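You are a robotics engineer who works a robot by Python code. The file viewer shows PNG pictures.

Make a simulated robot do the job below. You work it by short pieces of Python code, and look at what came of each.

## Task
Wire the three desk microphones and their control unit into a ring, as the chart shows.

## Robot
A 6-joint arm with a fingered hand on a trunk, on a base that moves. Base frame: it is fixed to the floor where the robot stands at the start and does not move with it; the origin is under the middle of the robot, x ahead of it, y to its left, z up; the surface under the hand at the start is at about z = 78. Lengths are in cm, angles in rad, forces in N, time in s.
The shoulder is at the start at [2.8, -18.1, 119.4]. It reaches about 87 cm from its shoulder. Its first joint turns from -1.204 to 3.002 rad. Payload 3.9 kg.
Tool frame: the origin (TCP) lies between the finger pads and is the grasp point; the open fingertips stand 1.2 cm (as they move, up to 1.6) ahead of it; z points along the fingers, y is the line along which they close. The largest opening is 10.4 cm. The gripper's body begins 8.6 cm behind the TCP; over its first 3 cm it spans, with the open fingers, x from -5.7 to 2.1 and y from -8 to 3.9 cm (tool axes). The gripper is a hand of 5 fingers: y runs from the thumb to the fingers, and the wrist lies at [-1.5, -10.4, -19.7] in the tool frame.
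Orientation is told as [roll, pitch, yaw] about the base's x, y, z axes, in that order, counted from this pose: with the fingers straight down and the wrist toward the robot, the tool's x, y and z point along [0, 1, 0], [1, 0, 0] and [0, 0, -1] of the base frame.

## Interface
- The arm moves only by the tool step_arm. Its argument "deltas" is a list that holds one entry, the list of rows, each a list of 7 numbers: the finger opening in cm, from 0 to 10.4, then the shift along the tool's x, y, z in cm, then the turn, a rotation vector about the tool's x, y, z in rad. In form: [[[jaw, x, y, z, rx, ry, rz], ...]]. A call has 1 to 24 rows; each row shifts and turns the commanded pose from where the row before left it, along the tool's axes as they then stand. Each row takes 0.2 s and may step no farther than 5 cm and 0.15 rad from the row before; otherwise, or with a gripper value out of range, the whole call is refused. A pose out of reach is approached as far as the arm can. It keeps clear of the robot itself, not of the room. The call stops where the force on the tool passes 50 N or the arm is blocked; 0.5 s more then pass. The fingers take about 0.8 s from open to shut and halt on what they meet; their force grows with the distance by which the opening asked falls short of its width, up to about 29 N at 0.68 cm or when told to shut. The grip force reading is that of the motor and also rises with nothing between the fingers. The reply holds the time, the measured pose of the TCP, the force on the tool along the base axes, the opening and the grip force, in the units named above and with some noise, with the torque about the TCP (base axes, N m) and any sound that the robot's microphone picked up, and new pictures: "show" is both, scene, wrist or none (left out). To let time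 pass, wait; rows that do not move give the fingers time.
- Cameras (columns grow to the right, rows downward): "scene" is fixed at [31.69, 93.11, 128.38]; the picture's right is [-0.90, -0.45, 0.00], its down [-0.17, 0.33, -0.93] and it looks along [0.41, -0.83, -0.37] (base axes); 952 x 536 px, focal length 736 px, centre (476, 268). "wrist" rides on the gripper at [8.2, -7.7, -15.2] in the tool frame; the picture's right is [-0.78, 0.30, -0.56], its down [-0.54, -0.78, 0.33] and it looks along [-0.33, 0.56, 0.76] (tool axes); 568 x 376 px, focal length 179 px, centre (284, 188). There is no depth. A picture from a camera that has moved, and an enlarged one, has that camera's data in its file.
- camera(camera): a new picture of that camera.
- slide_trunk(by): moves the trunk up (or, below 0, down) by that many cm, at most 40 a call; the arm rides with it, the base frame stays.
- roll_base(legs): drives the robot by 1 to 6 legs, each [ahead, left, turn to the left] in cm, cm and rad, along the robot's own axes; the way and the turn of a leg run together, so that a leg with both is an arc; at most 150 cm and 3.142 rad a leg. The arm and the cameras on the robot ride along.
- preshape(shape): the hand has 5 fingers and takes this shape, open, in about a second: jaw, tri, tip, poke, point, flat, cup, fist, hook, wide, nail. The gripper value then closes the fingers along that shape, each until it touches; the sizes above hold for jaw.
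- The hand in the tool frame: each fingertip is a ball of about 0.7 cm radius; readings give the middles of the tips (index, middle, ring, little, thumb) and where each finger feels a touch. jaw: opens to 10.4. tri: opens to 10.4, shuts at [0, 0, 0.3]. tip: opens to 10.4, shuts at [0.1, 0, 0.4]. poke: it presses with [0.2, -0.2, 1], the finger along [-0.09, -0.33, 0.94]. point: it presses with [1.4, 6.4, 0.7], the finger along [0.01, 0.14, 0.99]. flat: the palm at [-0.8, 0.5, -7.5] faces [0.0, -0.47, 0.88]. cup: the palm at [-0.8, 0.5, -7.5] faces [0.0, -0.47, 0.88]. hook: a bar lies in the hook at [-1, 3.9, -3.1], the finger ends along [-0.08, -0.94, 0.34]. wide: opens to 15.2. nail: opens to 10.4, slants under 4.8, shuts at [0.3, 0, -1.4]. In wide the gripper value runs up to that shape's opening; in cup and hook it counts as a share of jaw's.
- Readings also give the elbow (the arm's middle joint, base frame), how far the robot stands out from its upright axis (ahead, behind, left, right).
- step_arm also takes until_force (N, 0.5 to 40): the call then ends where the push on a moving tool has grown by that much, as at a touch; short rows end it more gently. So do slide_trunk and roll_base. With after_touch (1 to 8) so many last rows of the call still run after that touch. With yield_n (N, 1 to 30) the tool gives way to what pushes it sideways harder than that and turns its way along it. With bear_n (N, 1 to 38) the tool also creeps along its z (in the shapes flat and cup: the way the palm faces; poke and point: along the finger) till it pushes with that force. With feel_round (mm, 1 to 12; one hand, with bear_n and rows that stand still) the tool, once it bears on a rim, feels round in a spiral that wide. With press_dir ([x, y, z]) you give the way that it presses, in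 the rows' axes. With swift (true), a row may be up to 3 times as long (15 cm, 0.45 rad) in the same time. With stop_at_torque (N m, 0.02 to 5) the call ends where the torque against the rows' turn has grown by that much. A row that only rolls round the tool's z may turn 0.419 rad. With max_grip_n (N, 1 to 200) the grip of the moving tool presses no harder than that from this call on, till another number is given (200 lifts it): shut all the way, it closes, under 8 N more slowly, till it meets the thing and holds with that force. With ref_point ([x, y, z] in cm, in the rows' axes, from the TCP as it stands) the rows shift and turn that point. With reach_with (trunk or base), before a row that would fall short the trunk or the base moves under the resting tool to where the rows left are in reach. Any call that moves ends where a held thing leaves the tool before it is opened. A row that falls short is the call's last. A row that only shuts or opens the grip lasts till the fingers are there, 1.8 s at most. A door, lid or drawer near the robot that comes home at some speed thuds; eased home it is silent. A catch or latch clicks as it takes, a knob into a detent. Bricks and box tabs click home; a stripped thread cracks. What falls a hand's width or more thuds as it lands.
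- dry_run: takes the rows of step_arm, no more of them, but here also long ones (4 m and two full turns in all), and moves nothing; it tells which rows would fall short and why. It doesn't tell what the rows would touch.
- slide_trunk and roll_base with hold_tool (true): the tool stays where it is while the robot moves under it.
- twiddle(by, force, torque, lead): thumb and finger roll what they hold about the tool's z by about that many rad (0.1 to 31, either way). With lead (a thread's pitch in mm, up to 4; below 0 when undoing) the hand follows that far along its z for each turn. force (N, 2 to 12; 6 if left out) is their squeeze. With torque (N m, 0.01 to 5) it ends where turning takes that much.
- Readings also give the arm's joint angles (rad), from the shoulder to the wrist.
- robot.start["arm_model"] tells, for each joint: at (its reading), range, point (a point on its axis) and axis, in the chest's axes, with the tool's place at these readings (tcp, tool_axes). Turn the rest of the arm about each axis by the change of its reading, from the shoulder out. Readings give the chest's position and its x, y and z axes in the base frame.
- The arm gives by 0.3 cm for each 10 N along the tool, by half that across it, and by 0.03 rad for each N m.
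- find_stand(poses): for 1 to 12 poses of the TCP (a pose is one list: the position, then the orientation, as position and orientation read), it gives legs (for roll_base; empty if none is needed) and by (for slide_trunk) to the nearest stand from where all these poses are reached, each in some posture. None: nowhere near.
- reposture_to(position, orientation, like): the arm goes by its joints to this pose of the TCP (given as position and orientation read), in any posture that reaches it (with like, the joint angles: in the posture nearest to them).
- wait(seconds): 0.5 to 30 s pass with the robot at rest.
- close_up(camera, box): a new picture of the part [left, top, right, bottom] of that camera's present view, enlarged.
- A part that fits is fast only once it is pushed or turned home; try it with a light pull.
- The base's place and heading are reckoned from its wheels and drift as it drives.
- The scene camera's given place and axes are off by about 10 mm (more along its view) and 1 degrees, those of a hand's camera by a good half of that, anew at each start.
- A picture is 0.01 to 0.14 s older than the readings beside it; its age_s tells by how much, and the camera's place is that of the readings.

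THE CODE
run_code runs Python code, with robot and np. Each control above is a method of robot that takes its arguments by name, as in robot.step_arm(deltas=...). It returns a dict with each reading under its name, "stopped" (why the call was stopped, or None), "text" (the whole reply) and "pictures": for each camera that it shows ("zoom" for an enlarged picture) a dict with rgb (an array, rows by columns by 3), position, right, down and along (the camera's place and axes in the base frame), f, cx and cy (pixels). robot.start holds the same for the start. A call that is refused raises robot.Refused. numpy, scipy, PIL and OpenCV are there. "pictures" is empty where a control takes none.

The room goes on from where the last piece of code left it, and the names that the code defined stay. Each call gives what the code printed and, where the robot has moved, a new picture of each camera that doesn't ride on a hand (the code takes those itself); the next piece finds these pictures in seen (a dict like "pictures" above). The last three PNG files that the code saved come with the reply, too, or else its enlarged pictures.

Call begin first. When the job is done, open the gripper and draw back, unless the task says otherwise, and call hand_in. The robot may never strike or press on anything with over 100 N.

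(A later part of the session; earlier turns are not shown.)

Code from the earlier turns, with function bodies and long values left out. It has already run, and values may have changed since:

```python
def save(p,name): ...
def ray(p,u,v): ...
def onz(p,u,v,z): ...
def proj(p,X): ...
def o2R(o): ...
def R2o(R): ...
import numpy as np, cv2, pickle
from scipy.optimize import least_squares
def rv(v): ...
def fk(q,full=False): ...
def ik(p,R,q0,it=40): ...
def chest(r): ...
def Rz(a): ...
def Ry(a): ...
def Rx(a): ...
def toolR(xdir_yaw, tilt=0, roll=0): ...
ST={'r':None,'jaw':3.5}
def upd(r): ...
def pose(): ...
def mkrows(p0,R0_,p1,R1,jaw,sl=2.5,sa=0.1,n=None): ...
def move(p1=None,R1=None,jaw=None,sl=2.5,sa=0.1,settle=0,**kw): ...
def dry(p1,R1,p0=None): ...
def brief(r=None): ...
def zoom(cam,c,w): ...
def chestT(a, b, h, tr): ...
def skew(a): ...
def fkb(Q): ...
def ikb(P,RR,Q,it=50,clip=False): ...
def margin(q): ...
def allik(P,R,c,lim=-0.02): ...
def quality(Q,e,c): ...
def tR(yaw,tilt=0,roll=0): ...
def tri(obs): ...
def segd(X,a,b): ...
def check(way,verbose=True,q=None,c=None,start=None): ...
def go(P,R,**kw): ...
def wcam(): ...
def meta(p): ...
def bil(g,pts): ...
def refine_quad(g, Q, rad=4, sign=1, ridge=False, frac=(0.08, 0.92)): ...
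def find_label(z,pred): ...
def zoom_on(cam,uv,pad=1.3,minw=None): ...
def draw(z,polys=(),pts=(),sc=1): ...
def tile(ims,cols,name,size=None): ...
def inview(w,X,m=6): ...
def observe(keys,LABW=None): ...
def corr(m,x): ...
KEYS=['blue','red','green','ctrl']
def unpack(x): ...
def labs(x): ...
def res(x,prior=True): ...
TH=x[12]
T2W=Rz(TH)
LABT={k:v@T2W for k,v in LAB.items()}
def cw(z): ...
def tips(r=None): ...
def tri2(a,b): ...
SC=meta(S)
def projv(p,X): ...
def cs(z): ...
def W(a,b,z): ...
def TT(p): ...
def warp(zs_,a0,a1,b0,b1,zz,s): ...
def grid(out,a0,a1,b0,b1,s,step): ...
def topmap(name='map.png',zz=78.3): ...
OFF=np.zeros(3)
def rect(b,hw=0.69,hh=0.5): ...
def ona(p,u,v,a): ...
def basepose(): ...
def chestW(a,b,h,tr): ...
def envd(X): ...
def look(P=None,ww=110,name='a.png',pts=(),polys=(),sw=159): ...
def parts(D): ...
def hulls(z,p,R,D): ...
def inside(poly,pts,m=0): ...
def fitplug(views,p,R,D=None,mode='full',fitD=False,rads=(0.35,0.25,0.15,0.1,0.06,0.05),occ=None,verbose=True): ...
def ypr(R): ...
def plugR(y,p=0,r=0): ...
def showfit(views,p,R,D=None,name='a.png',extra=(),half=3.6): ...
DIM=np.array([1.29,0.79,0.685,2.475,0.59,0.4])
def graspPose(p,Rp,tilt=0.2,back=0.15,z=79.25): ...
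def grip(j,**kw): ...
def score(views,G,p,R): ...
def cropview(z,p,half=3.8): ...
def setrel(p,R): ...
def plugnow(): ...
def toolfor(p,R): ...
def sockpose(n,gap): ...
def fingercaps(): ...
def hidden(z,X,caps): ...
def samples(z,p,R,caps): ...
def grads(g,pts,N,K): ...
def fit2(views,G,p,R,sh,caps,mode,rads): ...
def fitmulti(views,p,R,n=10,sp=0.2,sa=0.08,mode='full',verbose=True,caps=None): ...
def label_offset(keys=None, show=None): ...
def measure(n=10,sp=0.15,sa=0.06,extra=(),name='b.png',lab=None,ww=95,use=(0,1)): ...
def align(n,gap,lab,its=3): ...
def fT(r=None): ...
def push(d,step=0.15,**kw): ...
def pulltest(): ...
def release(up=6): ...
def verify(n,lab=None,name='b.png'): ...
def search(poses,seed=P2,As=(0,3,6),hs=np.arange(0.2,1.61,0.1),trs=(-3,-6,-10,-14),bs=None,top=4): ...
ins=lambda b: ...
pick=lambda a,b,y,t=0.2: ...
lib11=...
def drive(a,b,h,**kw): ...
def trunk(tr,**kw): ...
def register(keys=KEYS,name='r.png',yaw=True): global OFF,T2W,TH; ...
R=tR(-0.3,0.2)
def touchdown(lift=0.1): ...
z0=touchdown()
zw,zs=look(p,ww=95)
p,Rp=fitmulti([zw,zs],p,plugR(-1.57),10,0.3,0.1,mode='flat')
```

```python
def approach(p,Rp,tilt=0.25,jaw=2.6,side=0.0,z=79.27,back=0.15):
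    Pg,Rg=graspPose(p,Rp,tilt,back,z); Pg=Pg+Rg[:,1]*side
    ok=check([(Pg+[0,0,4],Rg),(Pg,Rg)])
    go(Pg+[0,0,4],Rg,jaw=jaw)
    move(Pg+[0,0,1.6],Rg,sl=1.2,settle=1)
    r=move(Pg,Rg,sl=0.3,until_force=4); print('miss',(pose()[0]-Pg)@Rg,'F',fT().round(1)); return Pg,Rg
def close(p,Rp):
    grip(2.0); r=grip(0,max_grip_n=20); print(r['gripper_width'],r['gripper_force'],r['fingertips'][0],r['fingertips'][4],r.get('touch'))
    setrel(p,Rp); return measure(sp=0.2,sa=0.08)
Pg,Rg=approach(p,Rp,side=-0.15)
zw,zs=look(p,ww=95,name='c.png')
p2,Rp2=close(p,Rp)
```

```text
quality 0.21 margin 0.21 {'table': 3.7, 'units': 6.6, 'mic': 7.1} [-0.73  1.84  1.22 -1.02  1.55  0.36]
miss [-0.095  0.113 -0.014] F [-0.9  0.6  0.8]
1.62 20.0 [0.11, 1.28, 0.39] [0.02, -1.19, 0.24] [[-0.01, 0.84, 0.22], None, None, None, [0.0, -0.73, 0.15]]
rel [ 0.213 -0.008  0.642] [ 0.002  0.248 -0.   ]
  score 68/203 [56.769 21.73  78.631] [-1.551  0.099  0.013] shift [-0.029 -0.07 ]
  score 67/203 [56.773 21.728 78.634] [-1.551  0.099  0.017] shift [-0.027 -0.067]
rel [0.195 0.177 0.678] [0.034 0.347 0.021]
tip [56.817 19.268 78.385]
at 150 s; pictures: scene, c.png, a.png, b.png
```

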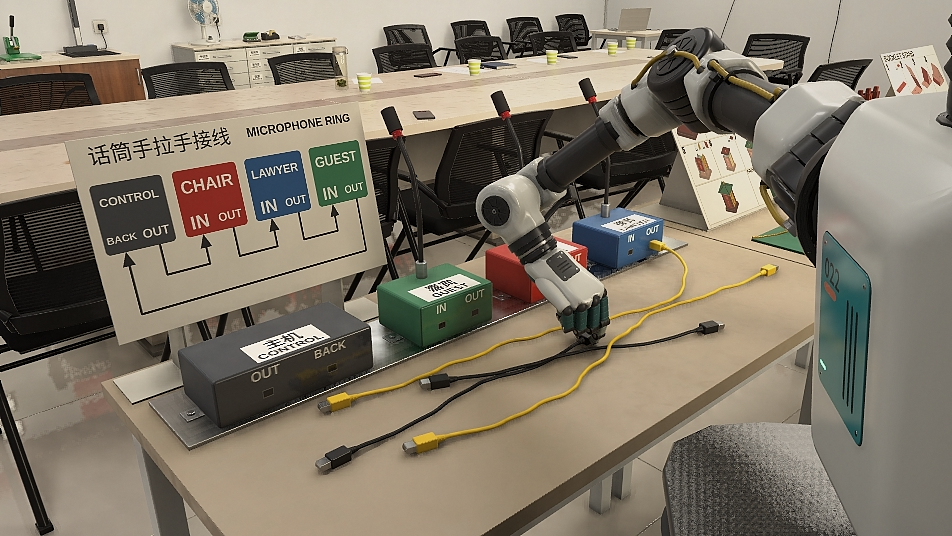

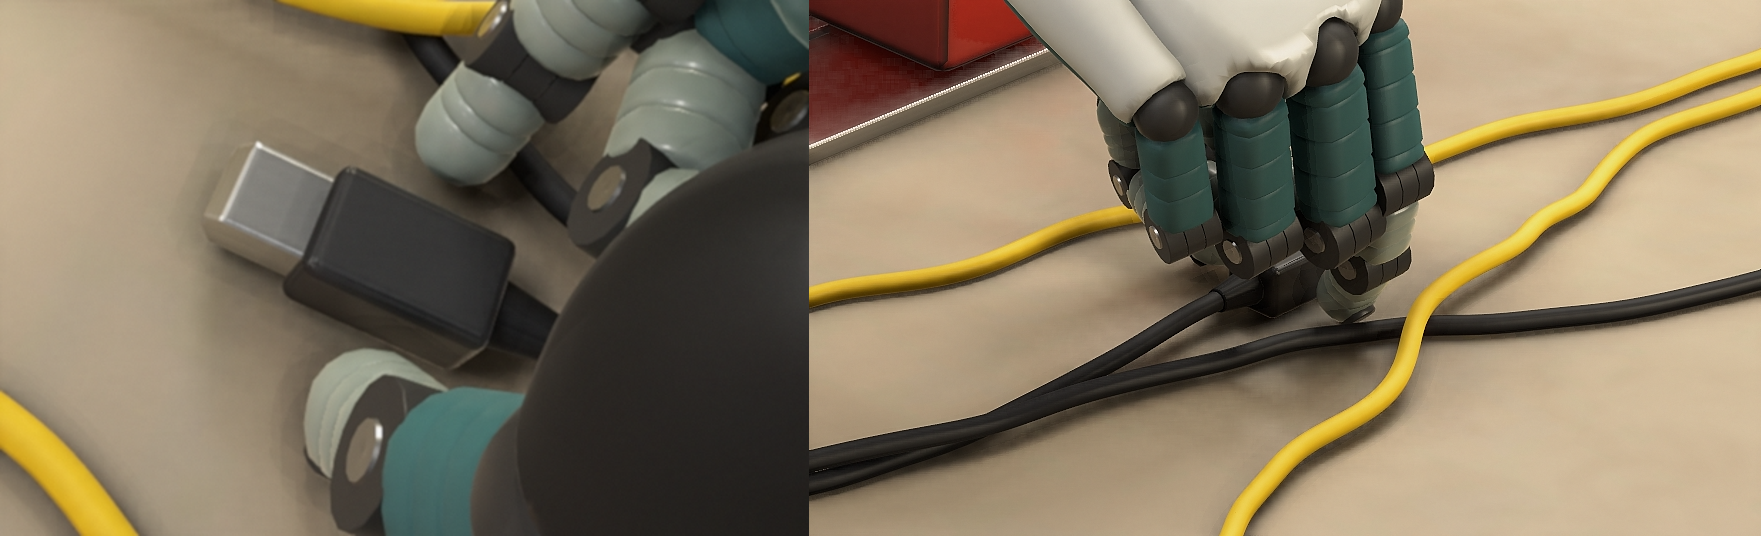

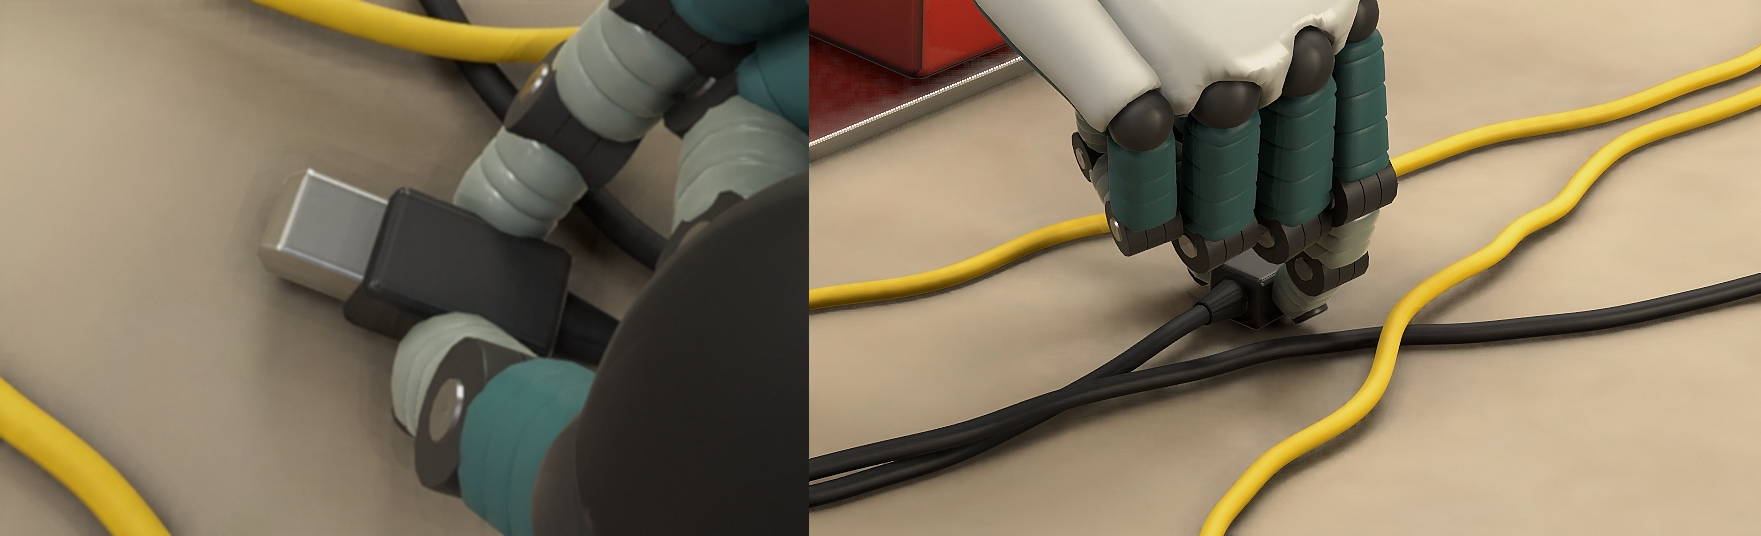

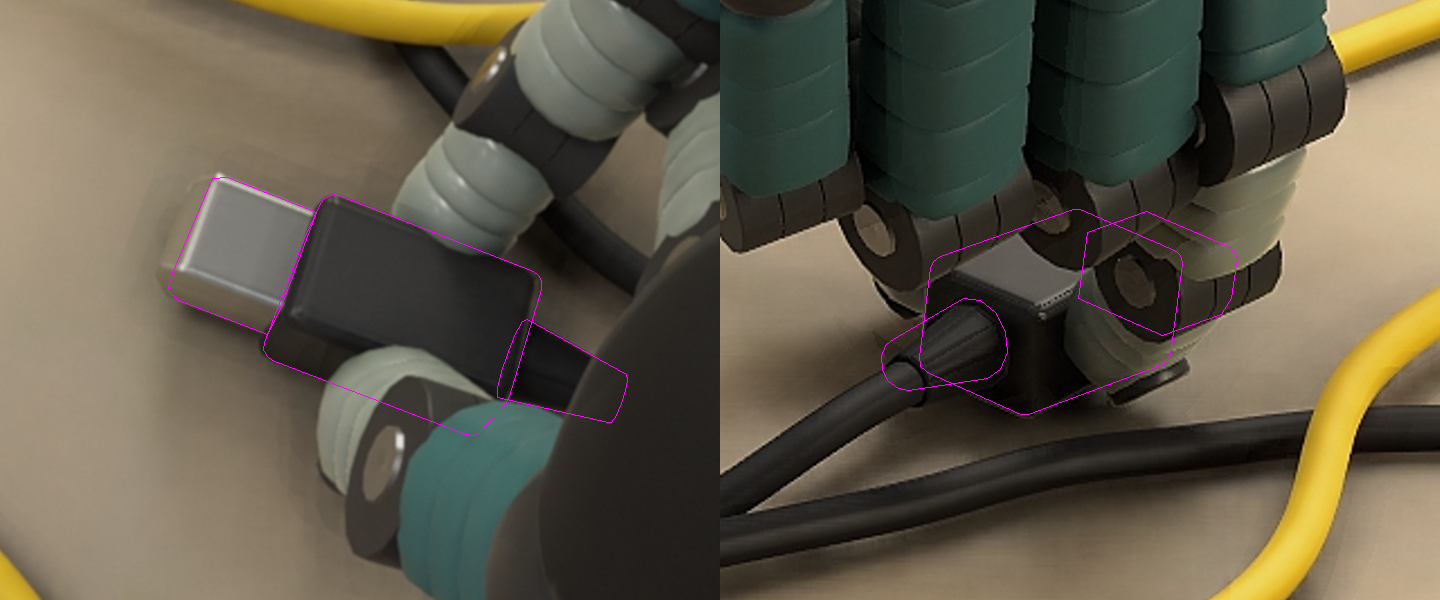

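```python
setrel(p,Rp)
P,R=pose(); move(P+[0,0,3],R,sl=0.8)
way=[toolfor(W(62.5,25,82.5),plugR(-0.7)),toolfor(W(65,31.7,82),plugR(0))]
print(check(way))
for wp in way: move(*wp,sl=0.9,sa=0.07)
upd(robot.wait(seconds=1.5)); brief(); print(ST['r']['fingertips'])
p3,Rp3=measure(n=14,sp=0.2,sa=0.1,lab='green')
```

```text
rel [ 0.213 -0.008  0.642] [ 0.002  0.248 -0.   ]
quality 0.34 margin 0.34 {'table': 6.9, 'units': 5.5, 'mic': 6.7} [-0.63  2.17  1.69 -1.69  1.22 -0.29]
True
{'position': [72.21, 5.44, 82.48], 'orientation': [0.247, 0.009, -1.964], 'contact_force': [-0.1, -0.2, 0.3], 'mean force': [0.05, -0.07, -0.15], 'wrist_torque': [0.04, 0.0, 0.0], 'gripper_width': 1.61, 'gripper_force': 19.8, 'joint angles': [-0.607, 2.155, 0.0, 1.691, -1.696, 1.236, -0.291]}
[[0.11, 1.28, 0.39], [-0.81, -0.33, -5.87], [-2.51, -0.44, -6.5], [-3.67, -0.55, -7.1], [0.1, -1.19, 0.16]]
label edges 8 offset [-0.023  0.229  0.059] res [-0.004  0.018 -0.002  0.001 -0.005  0.016 -0.002  0.001]
  score 110/209 [65.09  31.32  81.881] [ 0.003 -0.005  0.011] shift [-0.05  -0.052]
  score 110/207 [65.084 31.32  81.873] [-0.002  0.007  0.011] shift [-0.05 -0.05]
rel [0.199 0.154 0.667] [0.016 0.242 0.006]
tip [67.565 31.327 81.893]
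at 159 s; pictures: scene, a.png, b.png
```

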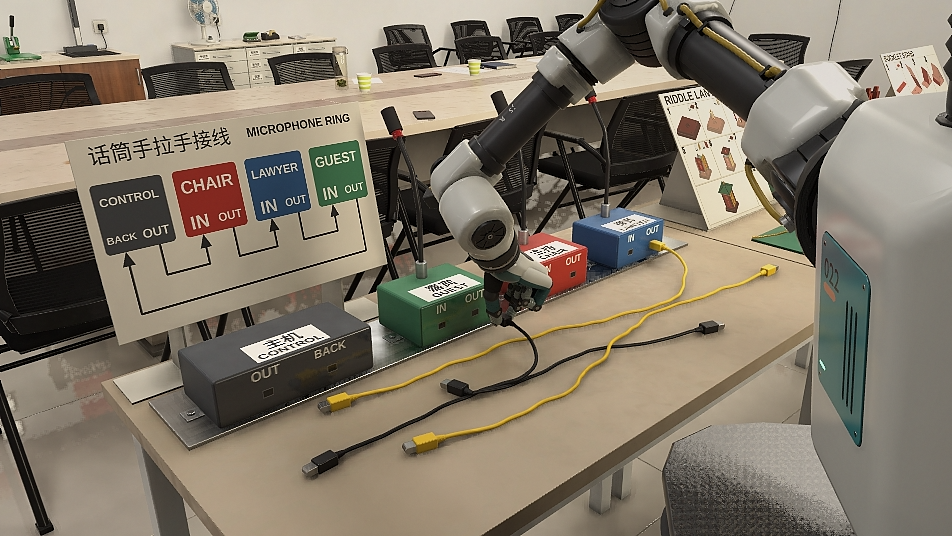

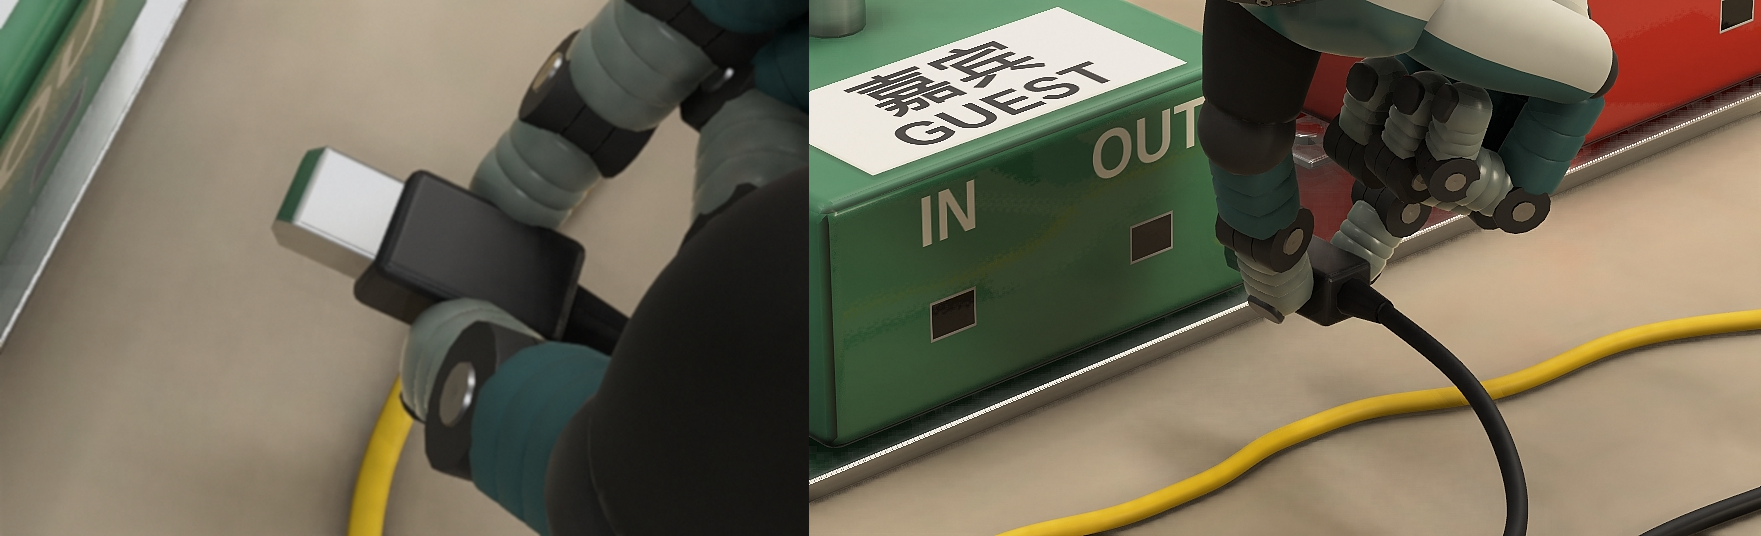

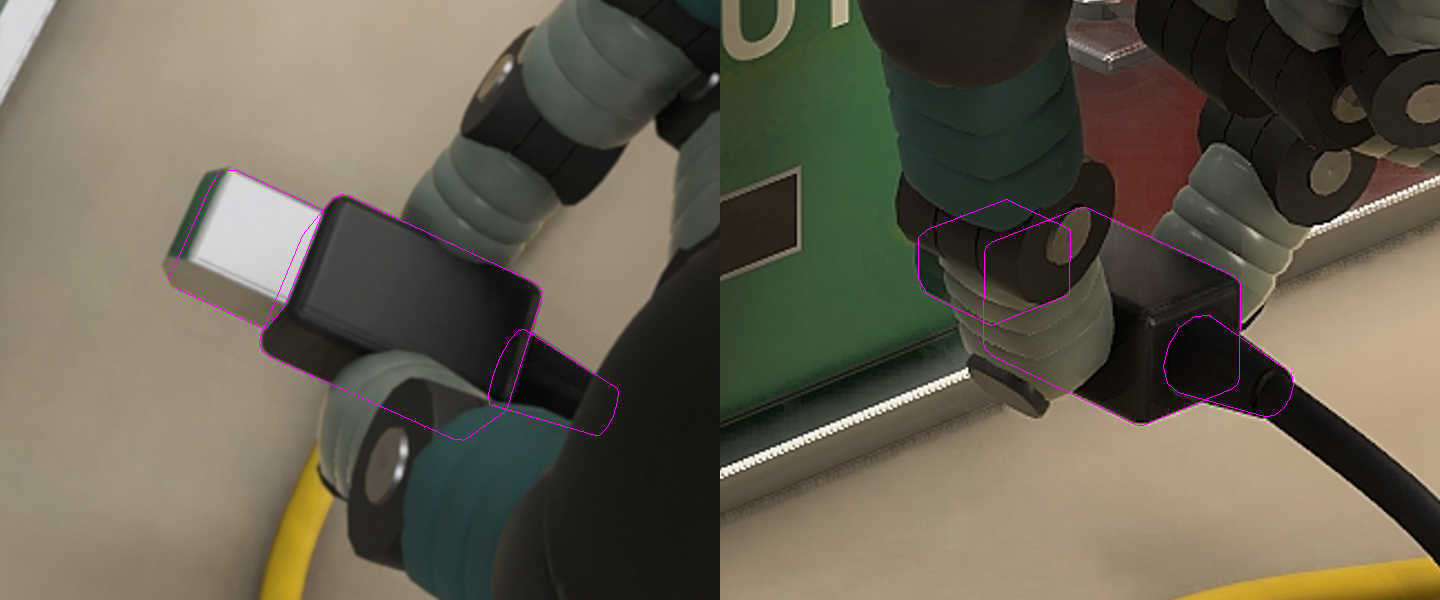

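```python
move(*toolfor(*sockpose('GOUT',0.55)),sl=0.6,sa=0.03,settle=1)
print(align('GOUT',0.5,'green',4)); brief()
```

```text
label edges 8 offset [-0.019  0.023  0.   ] res [-0.007  0.018 -0.008  0.002 -0.006  0.02  -0.005 -0.002]
  score 98/198 [67.507 31.711 81.166] [-0.017  0.016  0.003] shift [-0.054 -0.046]
  score 98/198 [67.509 31.71  81.165] [-0.017  0.015  0.004] shift [-0.056 -0.047]
rel [0.204 0.242 0.624] [-0.006  0.264  0.005]
tip [69.981 31.668 81.127]
err [-0.594 -0.027 -0.045] [-0.017  0.016  0.003]
label edges 8 offset [0.023 0.112 0.035] res [-0.005  0.015 -0.002  0.001 -0.002  0.016  0.001 -0.004]
  score 101/198 [67.495 31.731 81.136] [-0.005  0.01  -0.007] shift [-0.049 -0.052]
  score 100/198 [67.495 31.731 81.137] [-0.004  0.008 -0.007] shift [-0.049 -0.052]
rel [0.182 0.231 0.635] [-0.013  0.268  0.006]
tip [69.97  31.718 81.111]
err [-0.605  0.022 -0.062] [-0.005  0.01  -0.007]
label edges 8 offset [-0.07  -0.01   0.031] res [-0.008  0.021 -0.006  0.003 -0.006  0.022 -0.003 -0.001]
  score 99/205 [67.705 31.778 81.168] [ 0.012 -0.017  0.024] shift [-0.043 -0.032]
  score 99/205 [67.706 31.778 81.17 ] [ 0.013 -0.019  0.023] shift [-0.043 -0.032]
rel [0.12  0.113 0.667] [-0.004  0.247  0.027]
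tip [70.18  31.807 81.209]
err [-0.395  0.112  0.037] [ 0.012 -0.017  0.024]
label edges 8 offset [0.008 0.115 0.122] res [-0.003  0.016  0.     0.003 -0.004  0.016  0.002  0.003]
  score 98/198 [67.623 31.713 81.245] [-0.017  0.018  0.004] shift [-0.052 -0.058]
  score 98/197 [67.621 31.715 81.246] [-0.017  0.019  0.005] shift [-0.051 -0.056]
rel [0.158 0.149 0.732] [-0.016  0.271  0.028]
tip [70.098 31.672 81.201]
err [-0.477 -0.024  0.029] [-0.017  0.018  0.004]
True
{'position': [74.73, 4.87, 81.91], 'orientation': [0.253, -0.028, -1.953], 'contact_force': [-0.3, -0.3, 0.3], 'wrist_torque': [0.0, 0.02, -0.01], 'gripper_width': 1.61, 'gripper_force': 20.2, 'joint angles': [-0.721, 2.257, 0.0, 1.58, -1.616, 1.161, -0.328]}
at 162 s; pictures: scene, a.png, b.png
```

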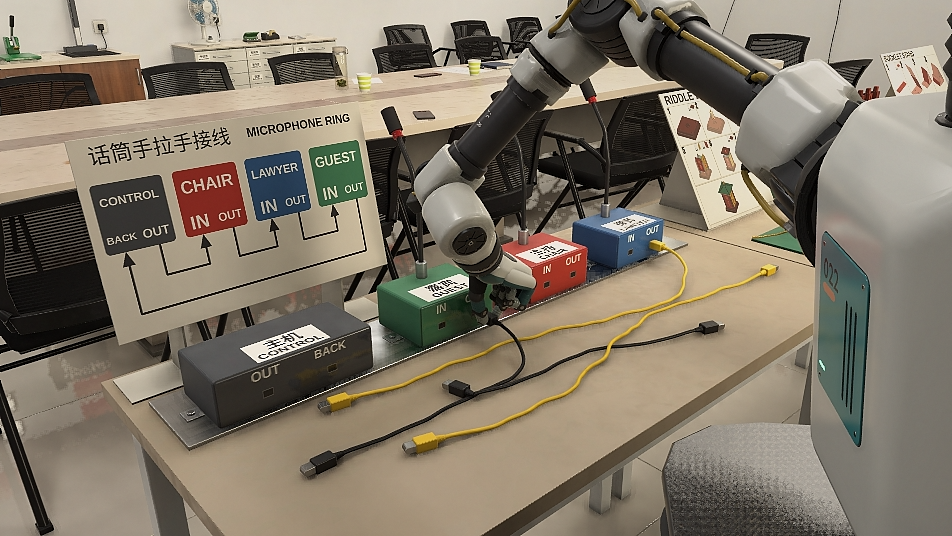

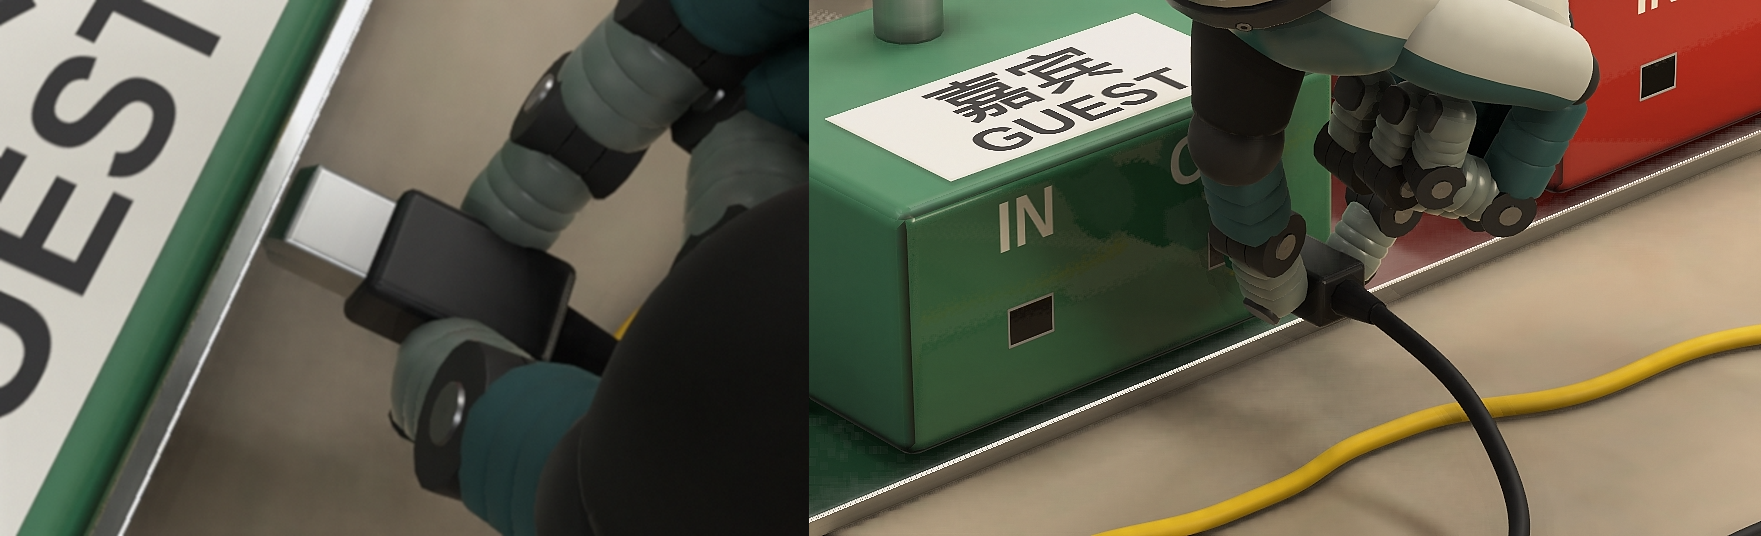

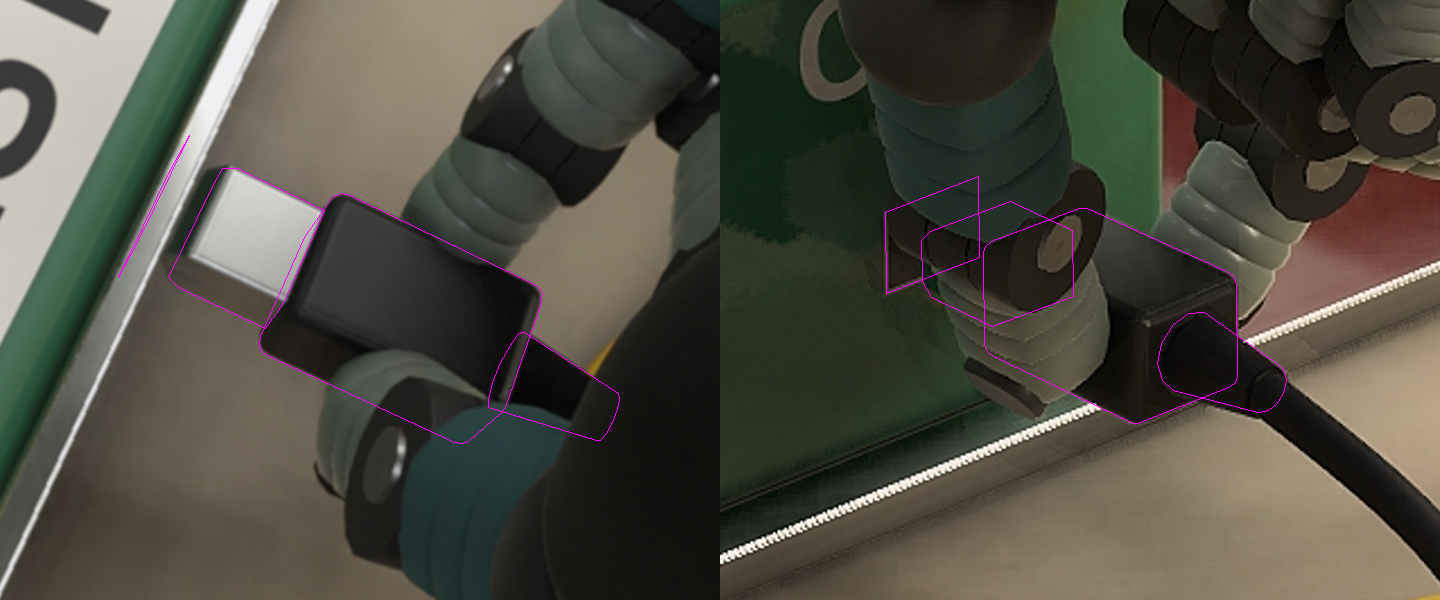

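```python
def insert(maxn=16,fmax=16):
    a0=TT(pose()[0])[0]; snapped=False
    for i in range(maxn):
        f=fT() if i else np.zeros(3); side=np.sign(f[1:])*np.clip((np.abs(f[1:])-0.8)*0.035,0,0.1)
        r=push([0.25 if f[0]>-9 else 0.18,side[0],side[1]],until_force=8)
        snapped|='snap' in r['text'] or 'click' in r['text']; depth=TT(r['position'])[0]-a0
        if fT()[0]<-fmax or (snapped and fT()[0]<-14): break
        if fT()[0]<-6.5 and depth<0.85 and not snapped: print('blocked early'); break
    print('snapped',snapped,'travel',depth); return snapped
ok=insert()
p3,Rp3=measure(lab='green')
```

```text
tcp [67.519 31.759 81.84 ] F [ 0.2 -0.2 -0.2] tips [0.11, 1.28, 0.39] [0.1, -1.19, 0.16] g 20.2 []
tcp [67.852 31.762 81.82 ] F [ 0.5  0.  -0.1] tips [0.11, 1.28, 0.39] [0.1, -1.19, 0.16] g 20.2 []
tcp [68.041 31.881 81.89 ] F [-0.9  0.2 -0.7] tips [0.11, 1.28, 0.39] [0.1, -1.19, 0.16] g 19.8 []
tcp [68.221 31.727 81.85 ] F [-3.  -0.1 -0.3] tips [0.11, 1.28, 0.39] [0.12, -1.06, 0.14] g 19.7 []
tcp [68.364 31.774 81.78 ] F [-3.   0.  -0.2] tips [0.11, 1.28, 0.39] [0.12, -1.06, 0.14] g 19.9 []
tcp [68.572 31.739 81.86 ] F [-6.1  0.   0.1] tips [0.11, 1.28, 0.39] [0.06, -1.06, 0.24] g 20.3 []
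tcp [68.775 31.637 81.87 ] F [-9.4  0.3  0. ] tips [0.11, 1.28, 0.39] [0.06, -1.06, 0.24] g 19.8 []
tcp [68.734 31.793 81.82 ] F [-10.   -0.6   0.4] tips [0.11, 1.28, 0.39] [0.06, -1.06, 0.24] g 20.2 []
tcp [69.241 31.899 81.84 ] F [-9.  -0.4  0.6] tips [0.11, 1.28, 0.39] [-0.07, -1.15, 0.14] g 20.2 []
tcp [69.256 31.915 81.86 ] F [-7.7  1.9  0.9] tips [0.11, 1.28, 0.39] [0.03, -1.2, 0.14] g 19.3 []
tcp [69.395 31.917 81.83 ] F [-11.8   0.9   1.5] tips [0.11, 1.28, 0.39] [0.17, -1.27, 0.14] g 20.0 []
tcp [69.499 31.765 81.75 ] F [-12.    0.9   1.4] tips [0.11, 1.28, 0.39] [0.17, -1.27, 0.14] g 19.7 ['heard: snap']
tcp [69.566 31.921 81.85 ] F [-14.8   0.2   0.9] tips [0.11, 1.28, 0.39] [0.17, -1.27, 0.14] g 20.4 []
snapped True travel 2.2784596056472424
label edges 8 offset [-0.048  0.1    0.034] res [-0.005  0.015 -0.005  0.001 -0.002  0.019 -0.    -0.004]
  score 59/109 [69.279 31.87  81.298] [ 0.023 -0.017  0.072] shift [-0.004  0.005]
  score 59/109 [69.274 31.88  81.304] [ 0.029 -0.021  0.073] shift [-0.004  0.006]
rel [-0.413  0.036  0.466] [0.026 0.23  0.106]
tip [71.753 31.927 81.339]
at 175 s; pictures: scene, a.png, b.png
```

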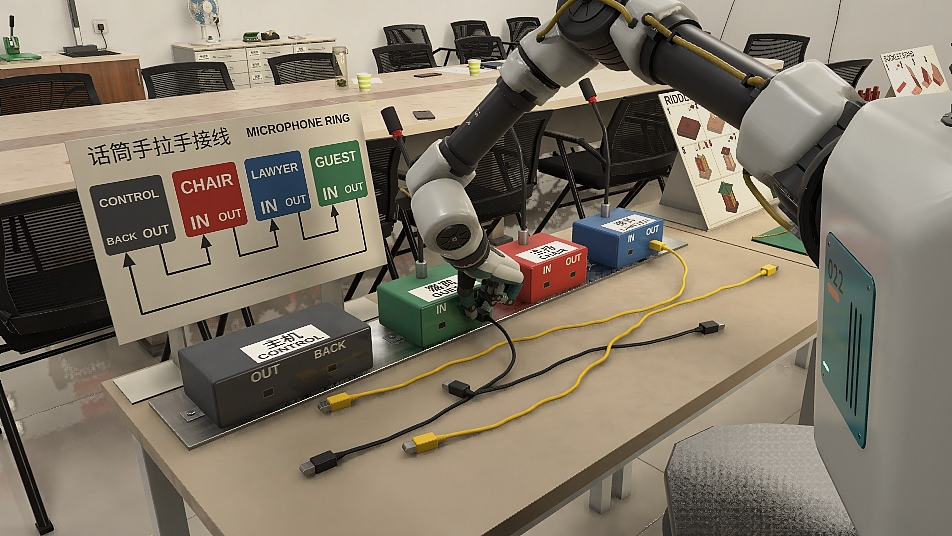

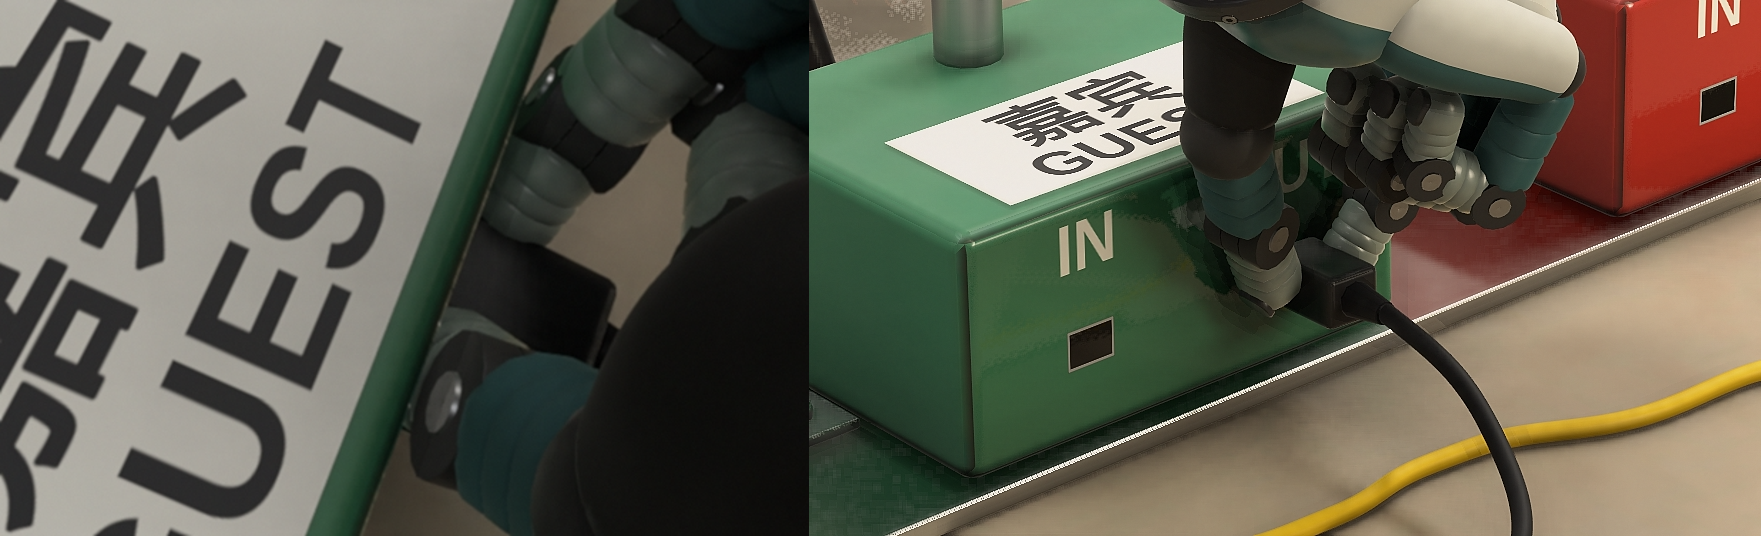

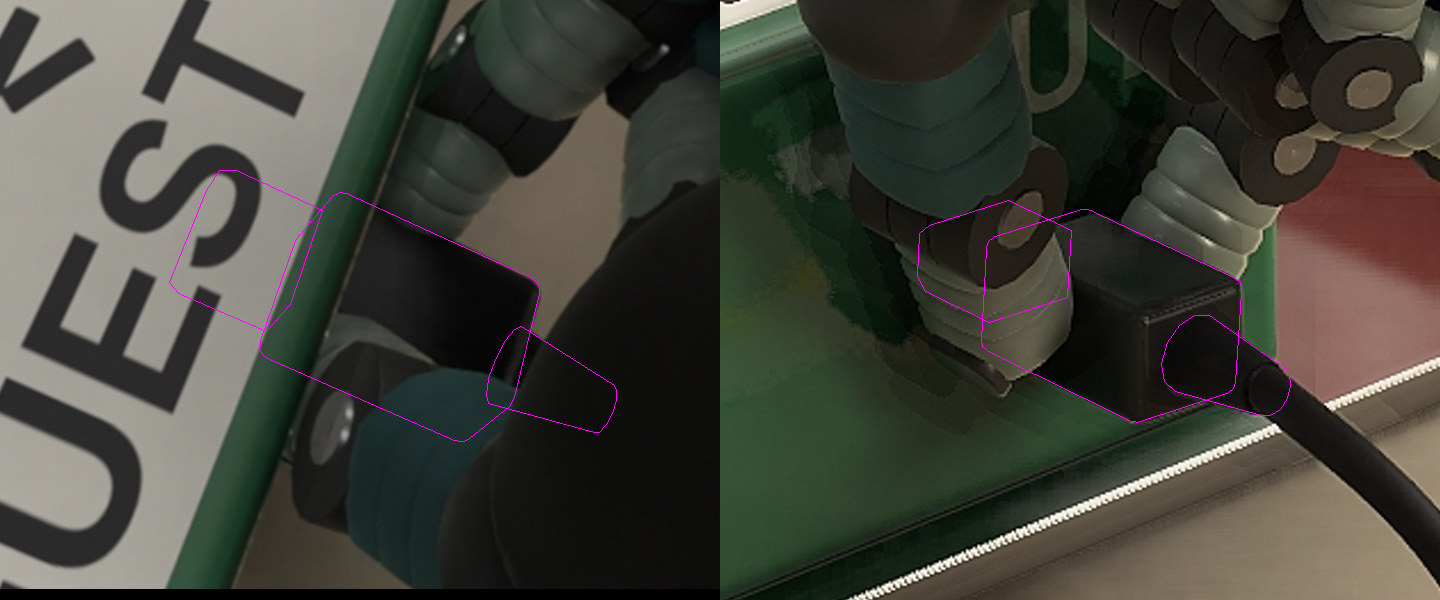

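```python
zs=pulltest()
release(); go(W(60,32,89),tR(0,0.2),settle=2)
verify('GOUT','green'); topmap()
```

```text
tcp [69.449 31.864 81.87 ] F [-3.3  0.3 -1.1] tips [0.11, 1.28, 0.39] [0.33, -1.24, 0.24] g 20.5 []
tcp [69.391 31.873 81.87 ] F [-0.1 -1.  -2.9] tips [0.11, 1.28, 0.39] [0.38, -1.22, 0.23] g 20.1 []
tcp [69.256 31.862 81.81 ] F [ 2.9 -1.1 -1.4] tips [0.11, 1.28, 0.39] [0.38, -1.22, 0.23] g 20.7 []
tcp [69.441 31.882 81.78 ] F [-1.7 -0.9 -1.4] tips [0.11, 1.28, 0.39] [0.28, -1.24, 0.18] g 20.1 []
label edges 8 offset [0.021 0.029 0.139] res [-0.     0.009  0.004  0.006  0.004  0.01   0.005  0.004]
  score 104/208 [69.306 31.789 81.187] [-0.053  0.015  0.015] shift [-0.01  -0.033]
  score 104/208 [69.306 31.789 81.187] [-0.053  0.014  0.015] shift [-0.01  -0.033]
gap -0.018548539247959184
at 183 s; pictures: scene, a.png, b.png, map.png
```

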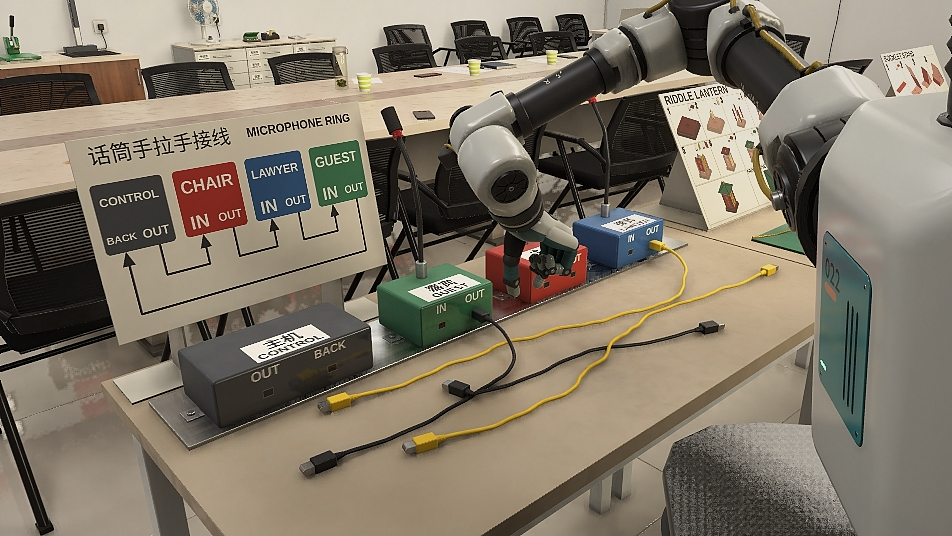

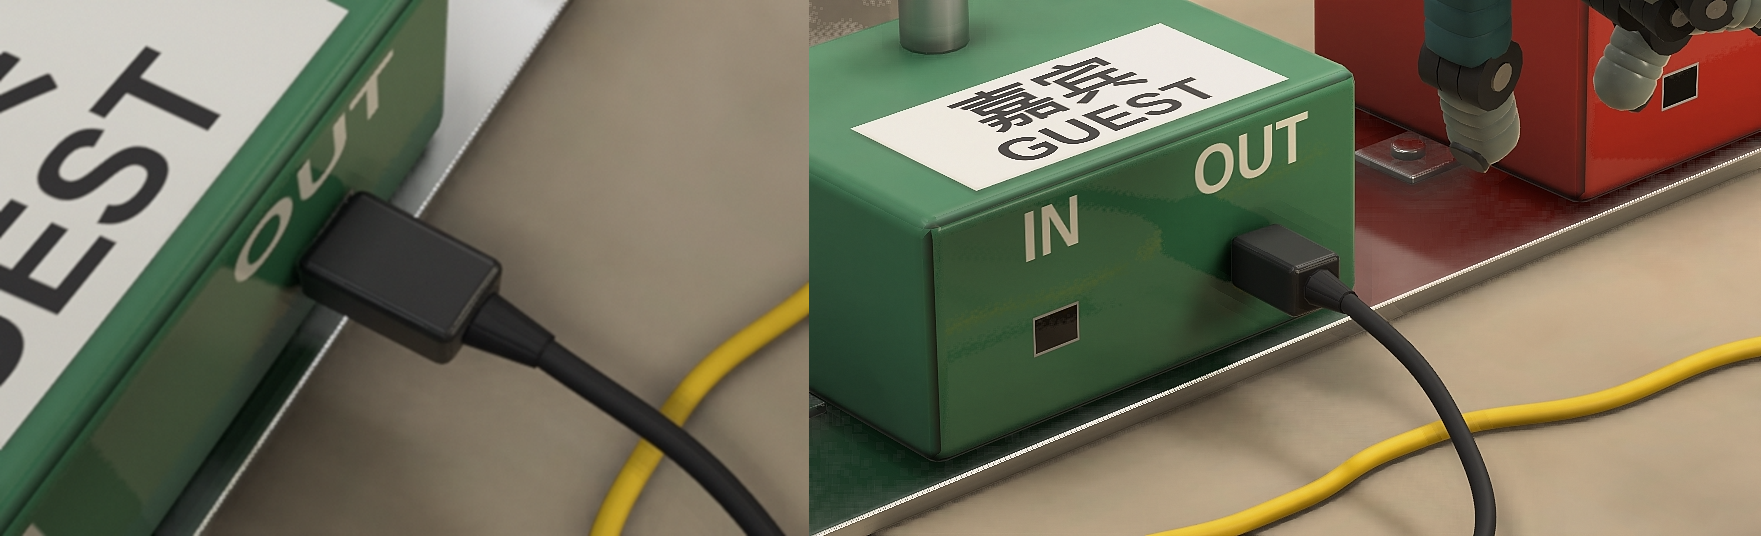

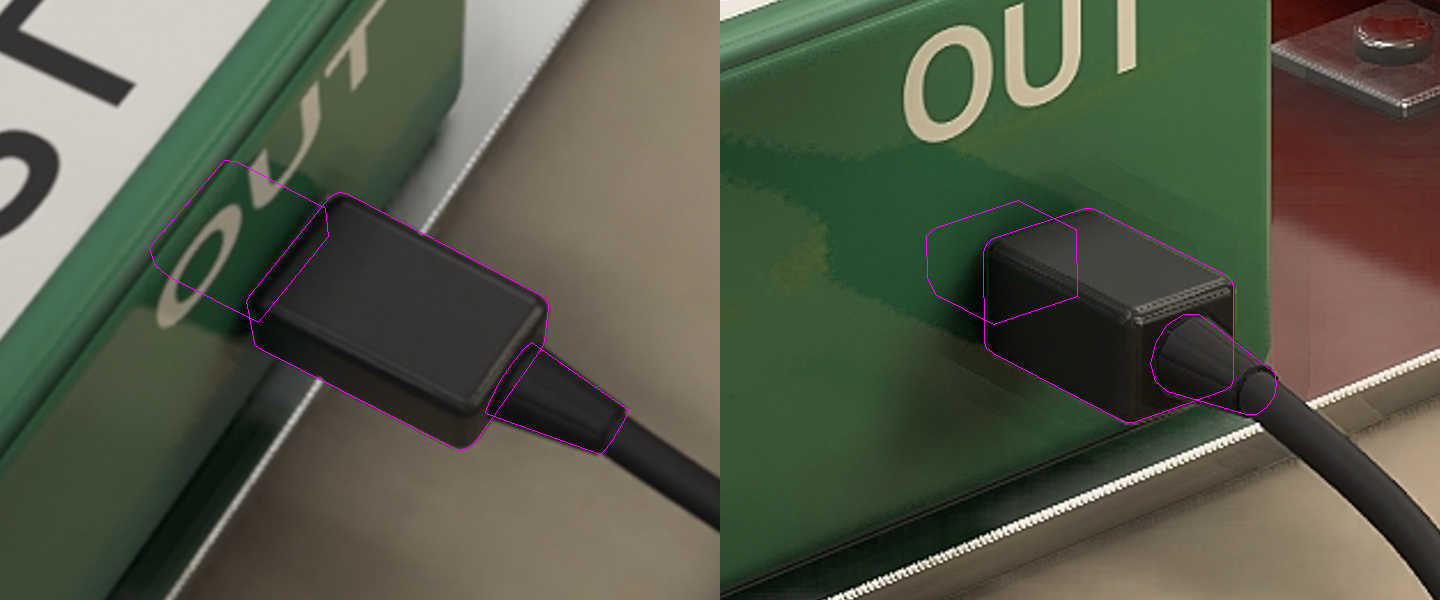

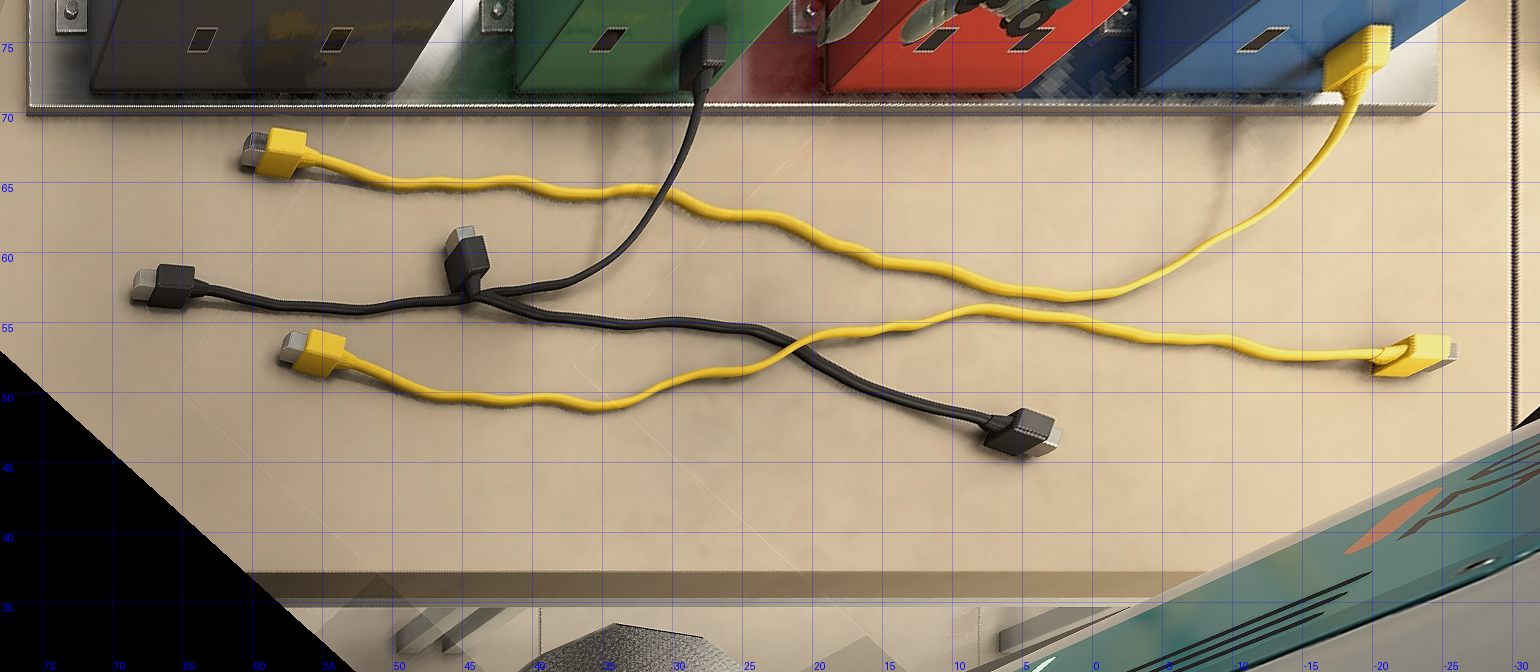

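```python
DIM[3]=2.55
ins=lambda b:[([69.5,b,81.7],toolR(0,0.2)),([63,b,82],toolR(0,0.2))]
print('B2a+COUT'); search(ins(9.7)+[([58,25,88],toolR(0,0.25))]+pick(58.8,45.3,0.6,0.25),hs=np.arange(0.6,2.0,0.1))
print('B2a'); search(pick(58.8,45.3,0.6,0.25),hs=np.arange(0.4,1.3,0.1))
p=W(58.7,45.6,78.67); zs=cs(zoom('scene',proj(cs(SC),p),159))
p,Rp=fitmulti([zs],p,plugR(0.65),12,0.3,0.1,mode='flat',caps=[]); showfit([zs],p,Rp,name='b.png')
PB2a=(TT(p),ypr(Rp)[0])
```

```text
B2a+COUT
[ 0.   6.   1.2 -3. ] -0.31 [-0.8  2.   1.3 -1.5  1.3 -0.4] | [-1.3  2.9  0.8 -0.8  1.1 -0.7]
[ 0.   3.   1.2 -6. ] -0.33 [-0.7  2.   1.3 -1.5  1.4 -0.4] | [-1.3  2.9  0.8 -0.8  1.2 -0.7]
[ 6.   0.   1.3 -3. ] -0.34 [-0.7  1.9  1.4 -1.6  1.4 -0.2] | [-1.4  2.9  0.8 -0.8  1.2 -0.6]
[  0.    0.    1.2 -14. ] -0.34 [-0.2  1.9  1.4 -1.6  1.7 -0.4] | [-1.   2.9  0.9 -0.8  1.3 -0.8]
B2a
[  0.   30.    1.2 -10. ] 0.4 [-0.4  2.2  1.7 -1.6  1.4 -0.2] | [-0.5  2.1  1.9 -1.8  1.3 -0.2]
[  6.   30.    1.2 -14. ] 0.37 [-0.2  2.2  1.9 -1.5  1.6 -0.1] | [-0.3  2.2  2.1 -1.8  1.4 -0.1]
[ 3.  33.   1.2 -6. ] 0.37 [-0.5  2.1  1.8 -1.6  1.4 -0.1] | [-0.7  2.2  1.9 -1.9  1.2 -0. ]
[  3.   30.    1.2 -10. ] 0.35 [-0.4  2.2  1.8 -1.5  1.4 -0.1] | [-0.5  2.2  2.  -1.8  1.3 -0.1]
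  score 64/169 [58.512 45.035 78.67 ] [0.238 0.    0.   ] shift [0. 0.]
  score 63/169 [58.513 45.035 78.67 ] [0.239 0.    0.   ] shift [0. 0.]
at 183 s; pictures: b.png
```

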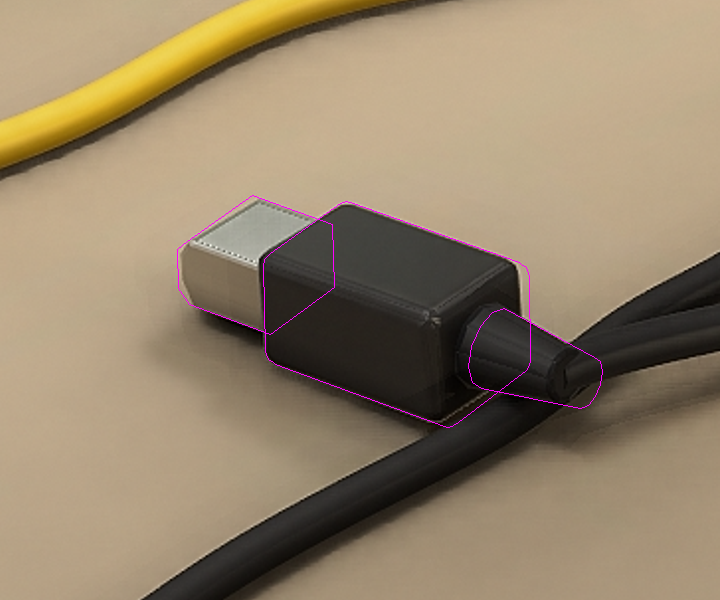

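```python
search(pick(58.5,45,0.22,0.25),As=(3,),hs=[0.9,1.0,1.1],trs=(-6,),top=5)
go(W(57,33,90),tR(0,0.2))
drive(3,42,1.0)
go(W(58,41,88),tR(0.2,0.2),settle=2)
register(['green','red','ctrl'])
go(W(56,45,85),tR(0.25,0.25),jaw=2.8,settle=2)
p=W(*PB2a[0]); zw,zs=look(p,ww=95); p,Rp=fitmulti([zw,zs],p,plugR(PB2a[1]),12,0.2,0.1); showfit([shifted(zw,ST['sh']),zs],p,Rp,name='b.png')
```

```text
[ 3. 45.  1. -6.] 0.35 [-0.5  2.1  1.9 -1.7  1.4 -0.1] | [-0.7  2.2  1.9 -1.7  1.2  0.1]
[ 3.  39.   1.1 -6. ] 0.31 [-0.6  2.1  1.8 -1.6  1.4 -0. ] | [-0.7  2.3  1.9 -1.6  1.2  0.1]
[ 3.  51.   0.9 -6. ] 0.24 [-0.5  2.   1.9 -1.8  1.4 -0.1] | [-0.7  2.2  2.  -1.8  1.2  0. ]
[ 3.  48.   0.9 -6. ] 0.22 [-0.6  2.2  1.9 -1.6  1.3 -0.1] | [-0.8  2.3  1.9 -1.7  1.1  0.1]
[ 3. 42.  1. -6.] 0.18 [-0.6  2.3  1.8 -1.5  1.3 -0. ] | [-0.8  2.4  1.9 -1.6  1.1  0.1]
base [ 2.55 41.87  1.   -5.9 ] tcp [58.566 42.866 89.98 ]
register ['green', 'red'] shift [ 0.157 -0.131 -0.203] yaw 0.0004 rms 0.033
  score 177/353 [58.53  45.096 78.724] [ 0.161  0.065 -0.003] shift [ 0.003 -0.064]
  score 177/353 [58.53  45.096 78.724] [ 0.161  0.065 -0.003] shift [ 0.003 -0.064]
at 190 s; pictures: scene, r.png, a.png, b.png
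```

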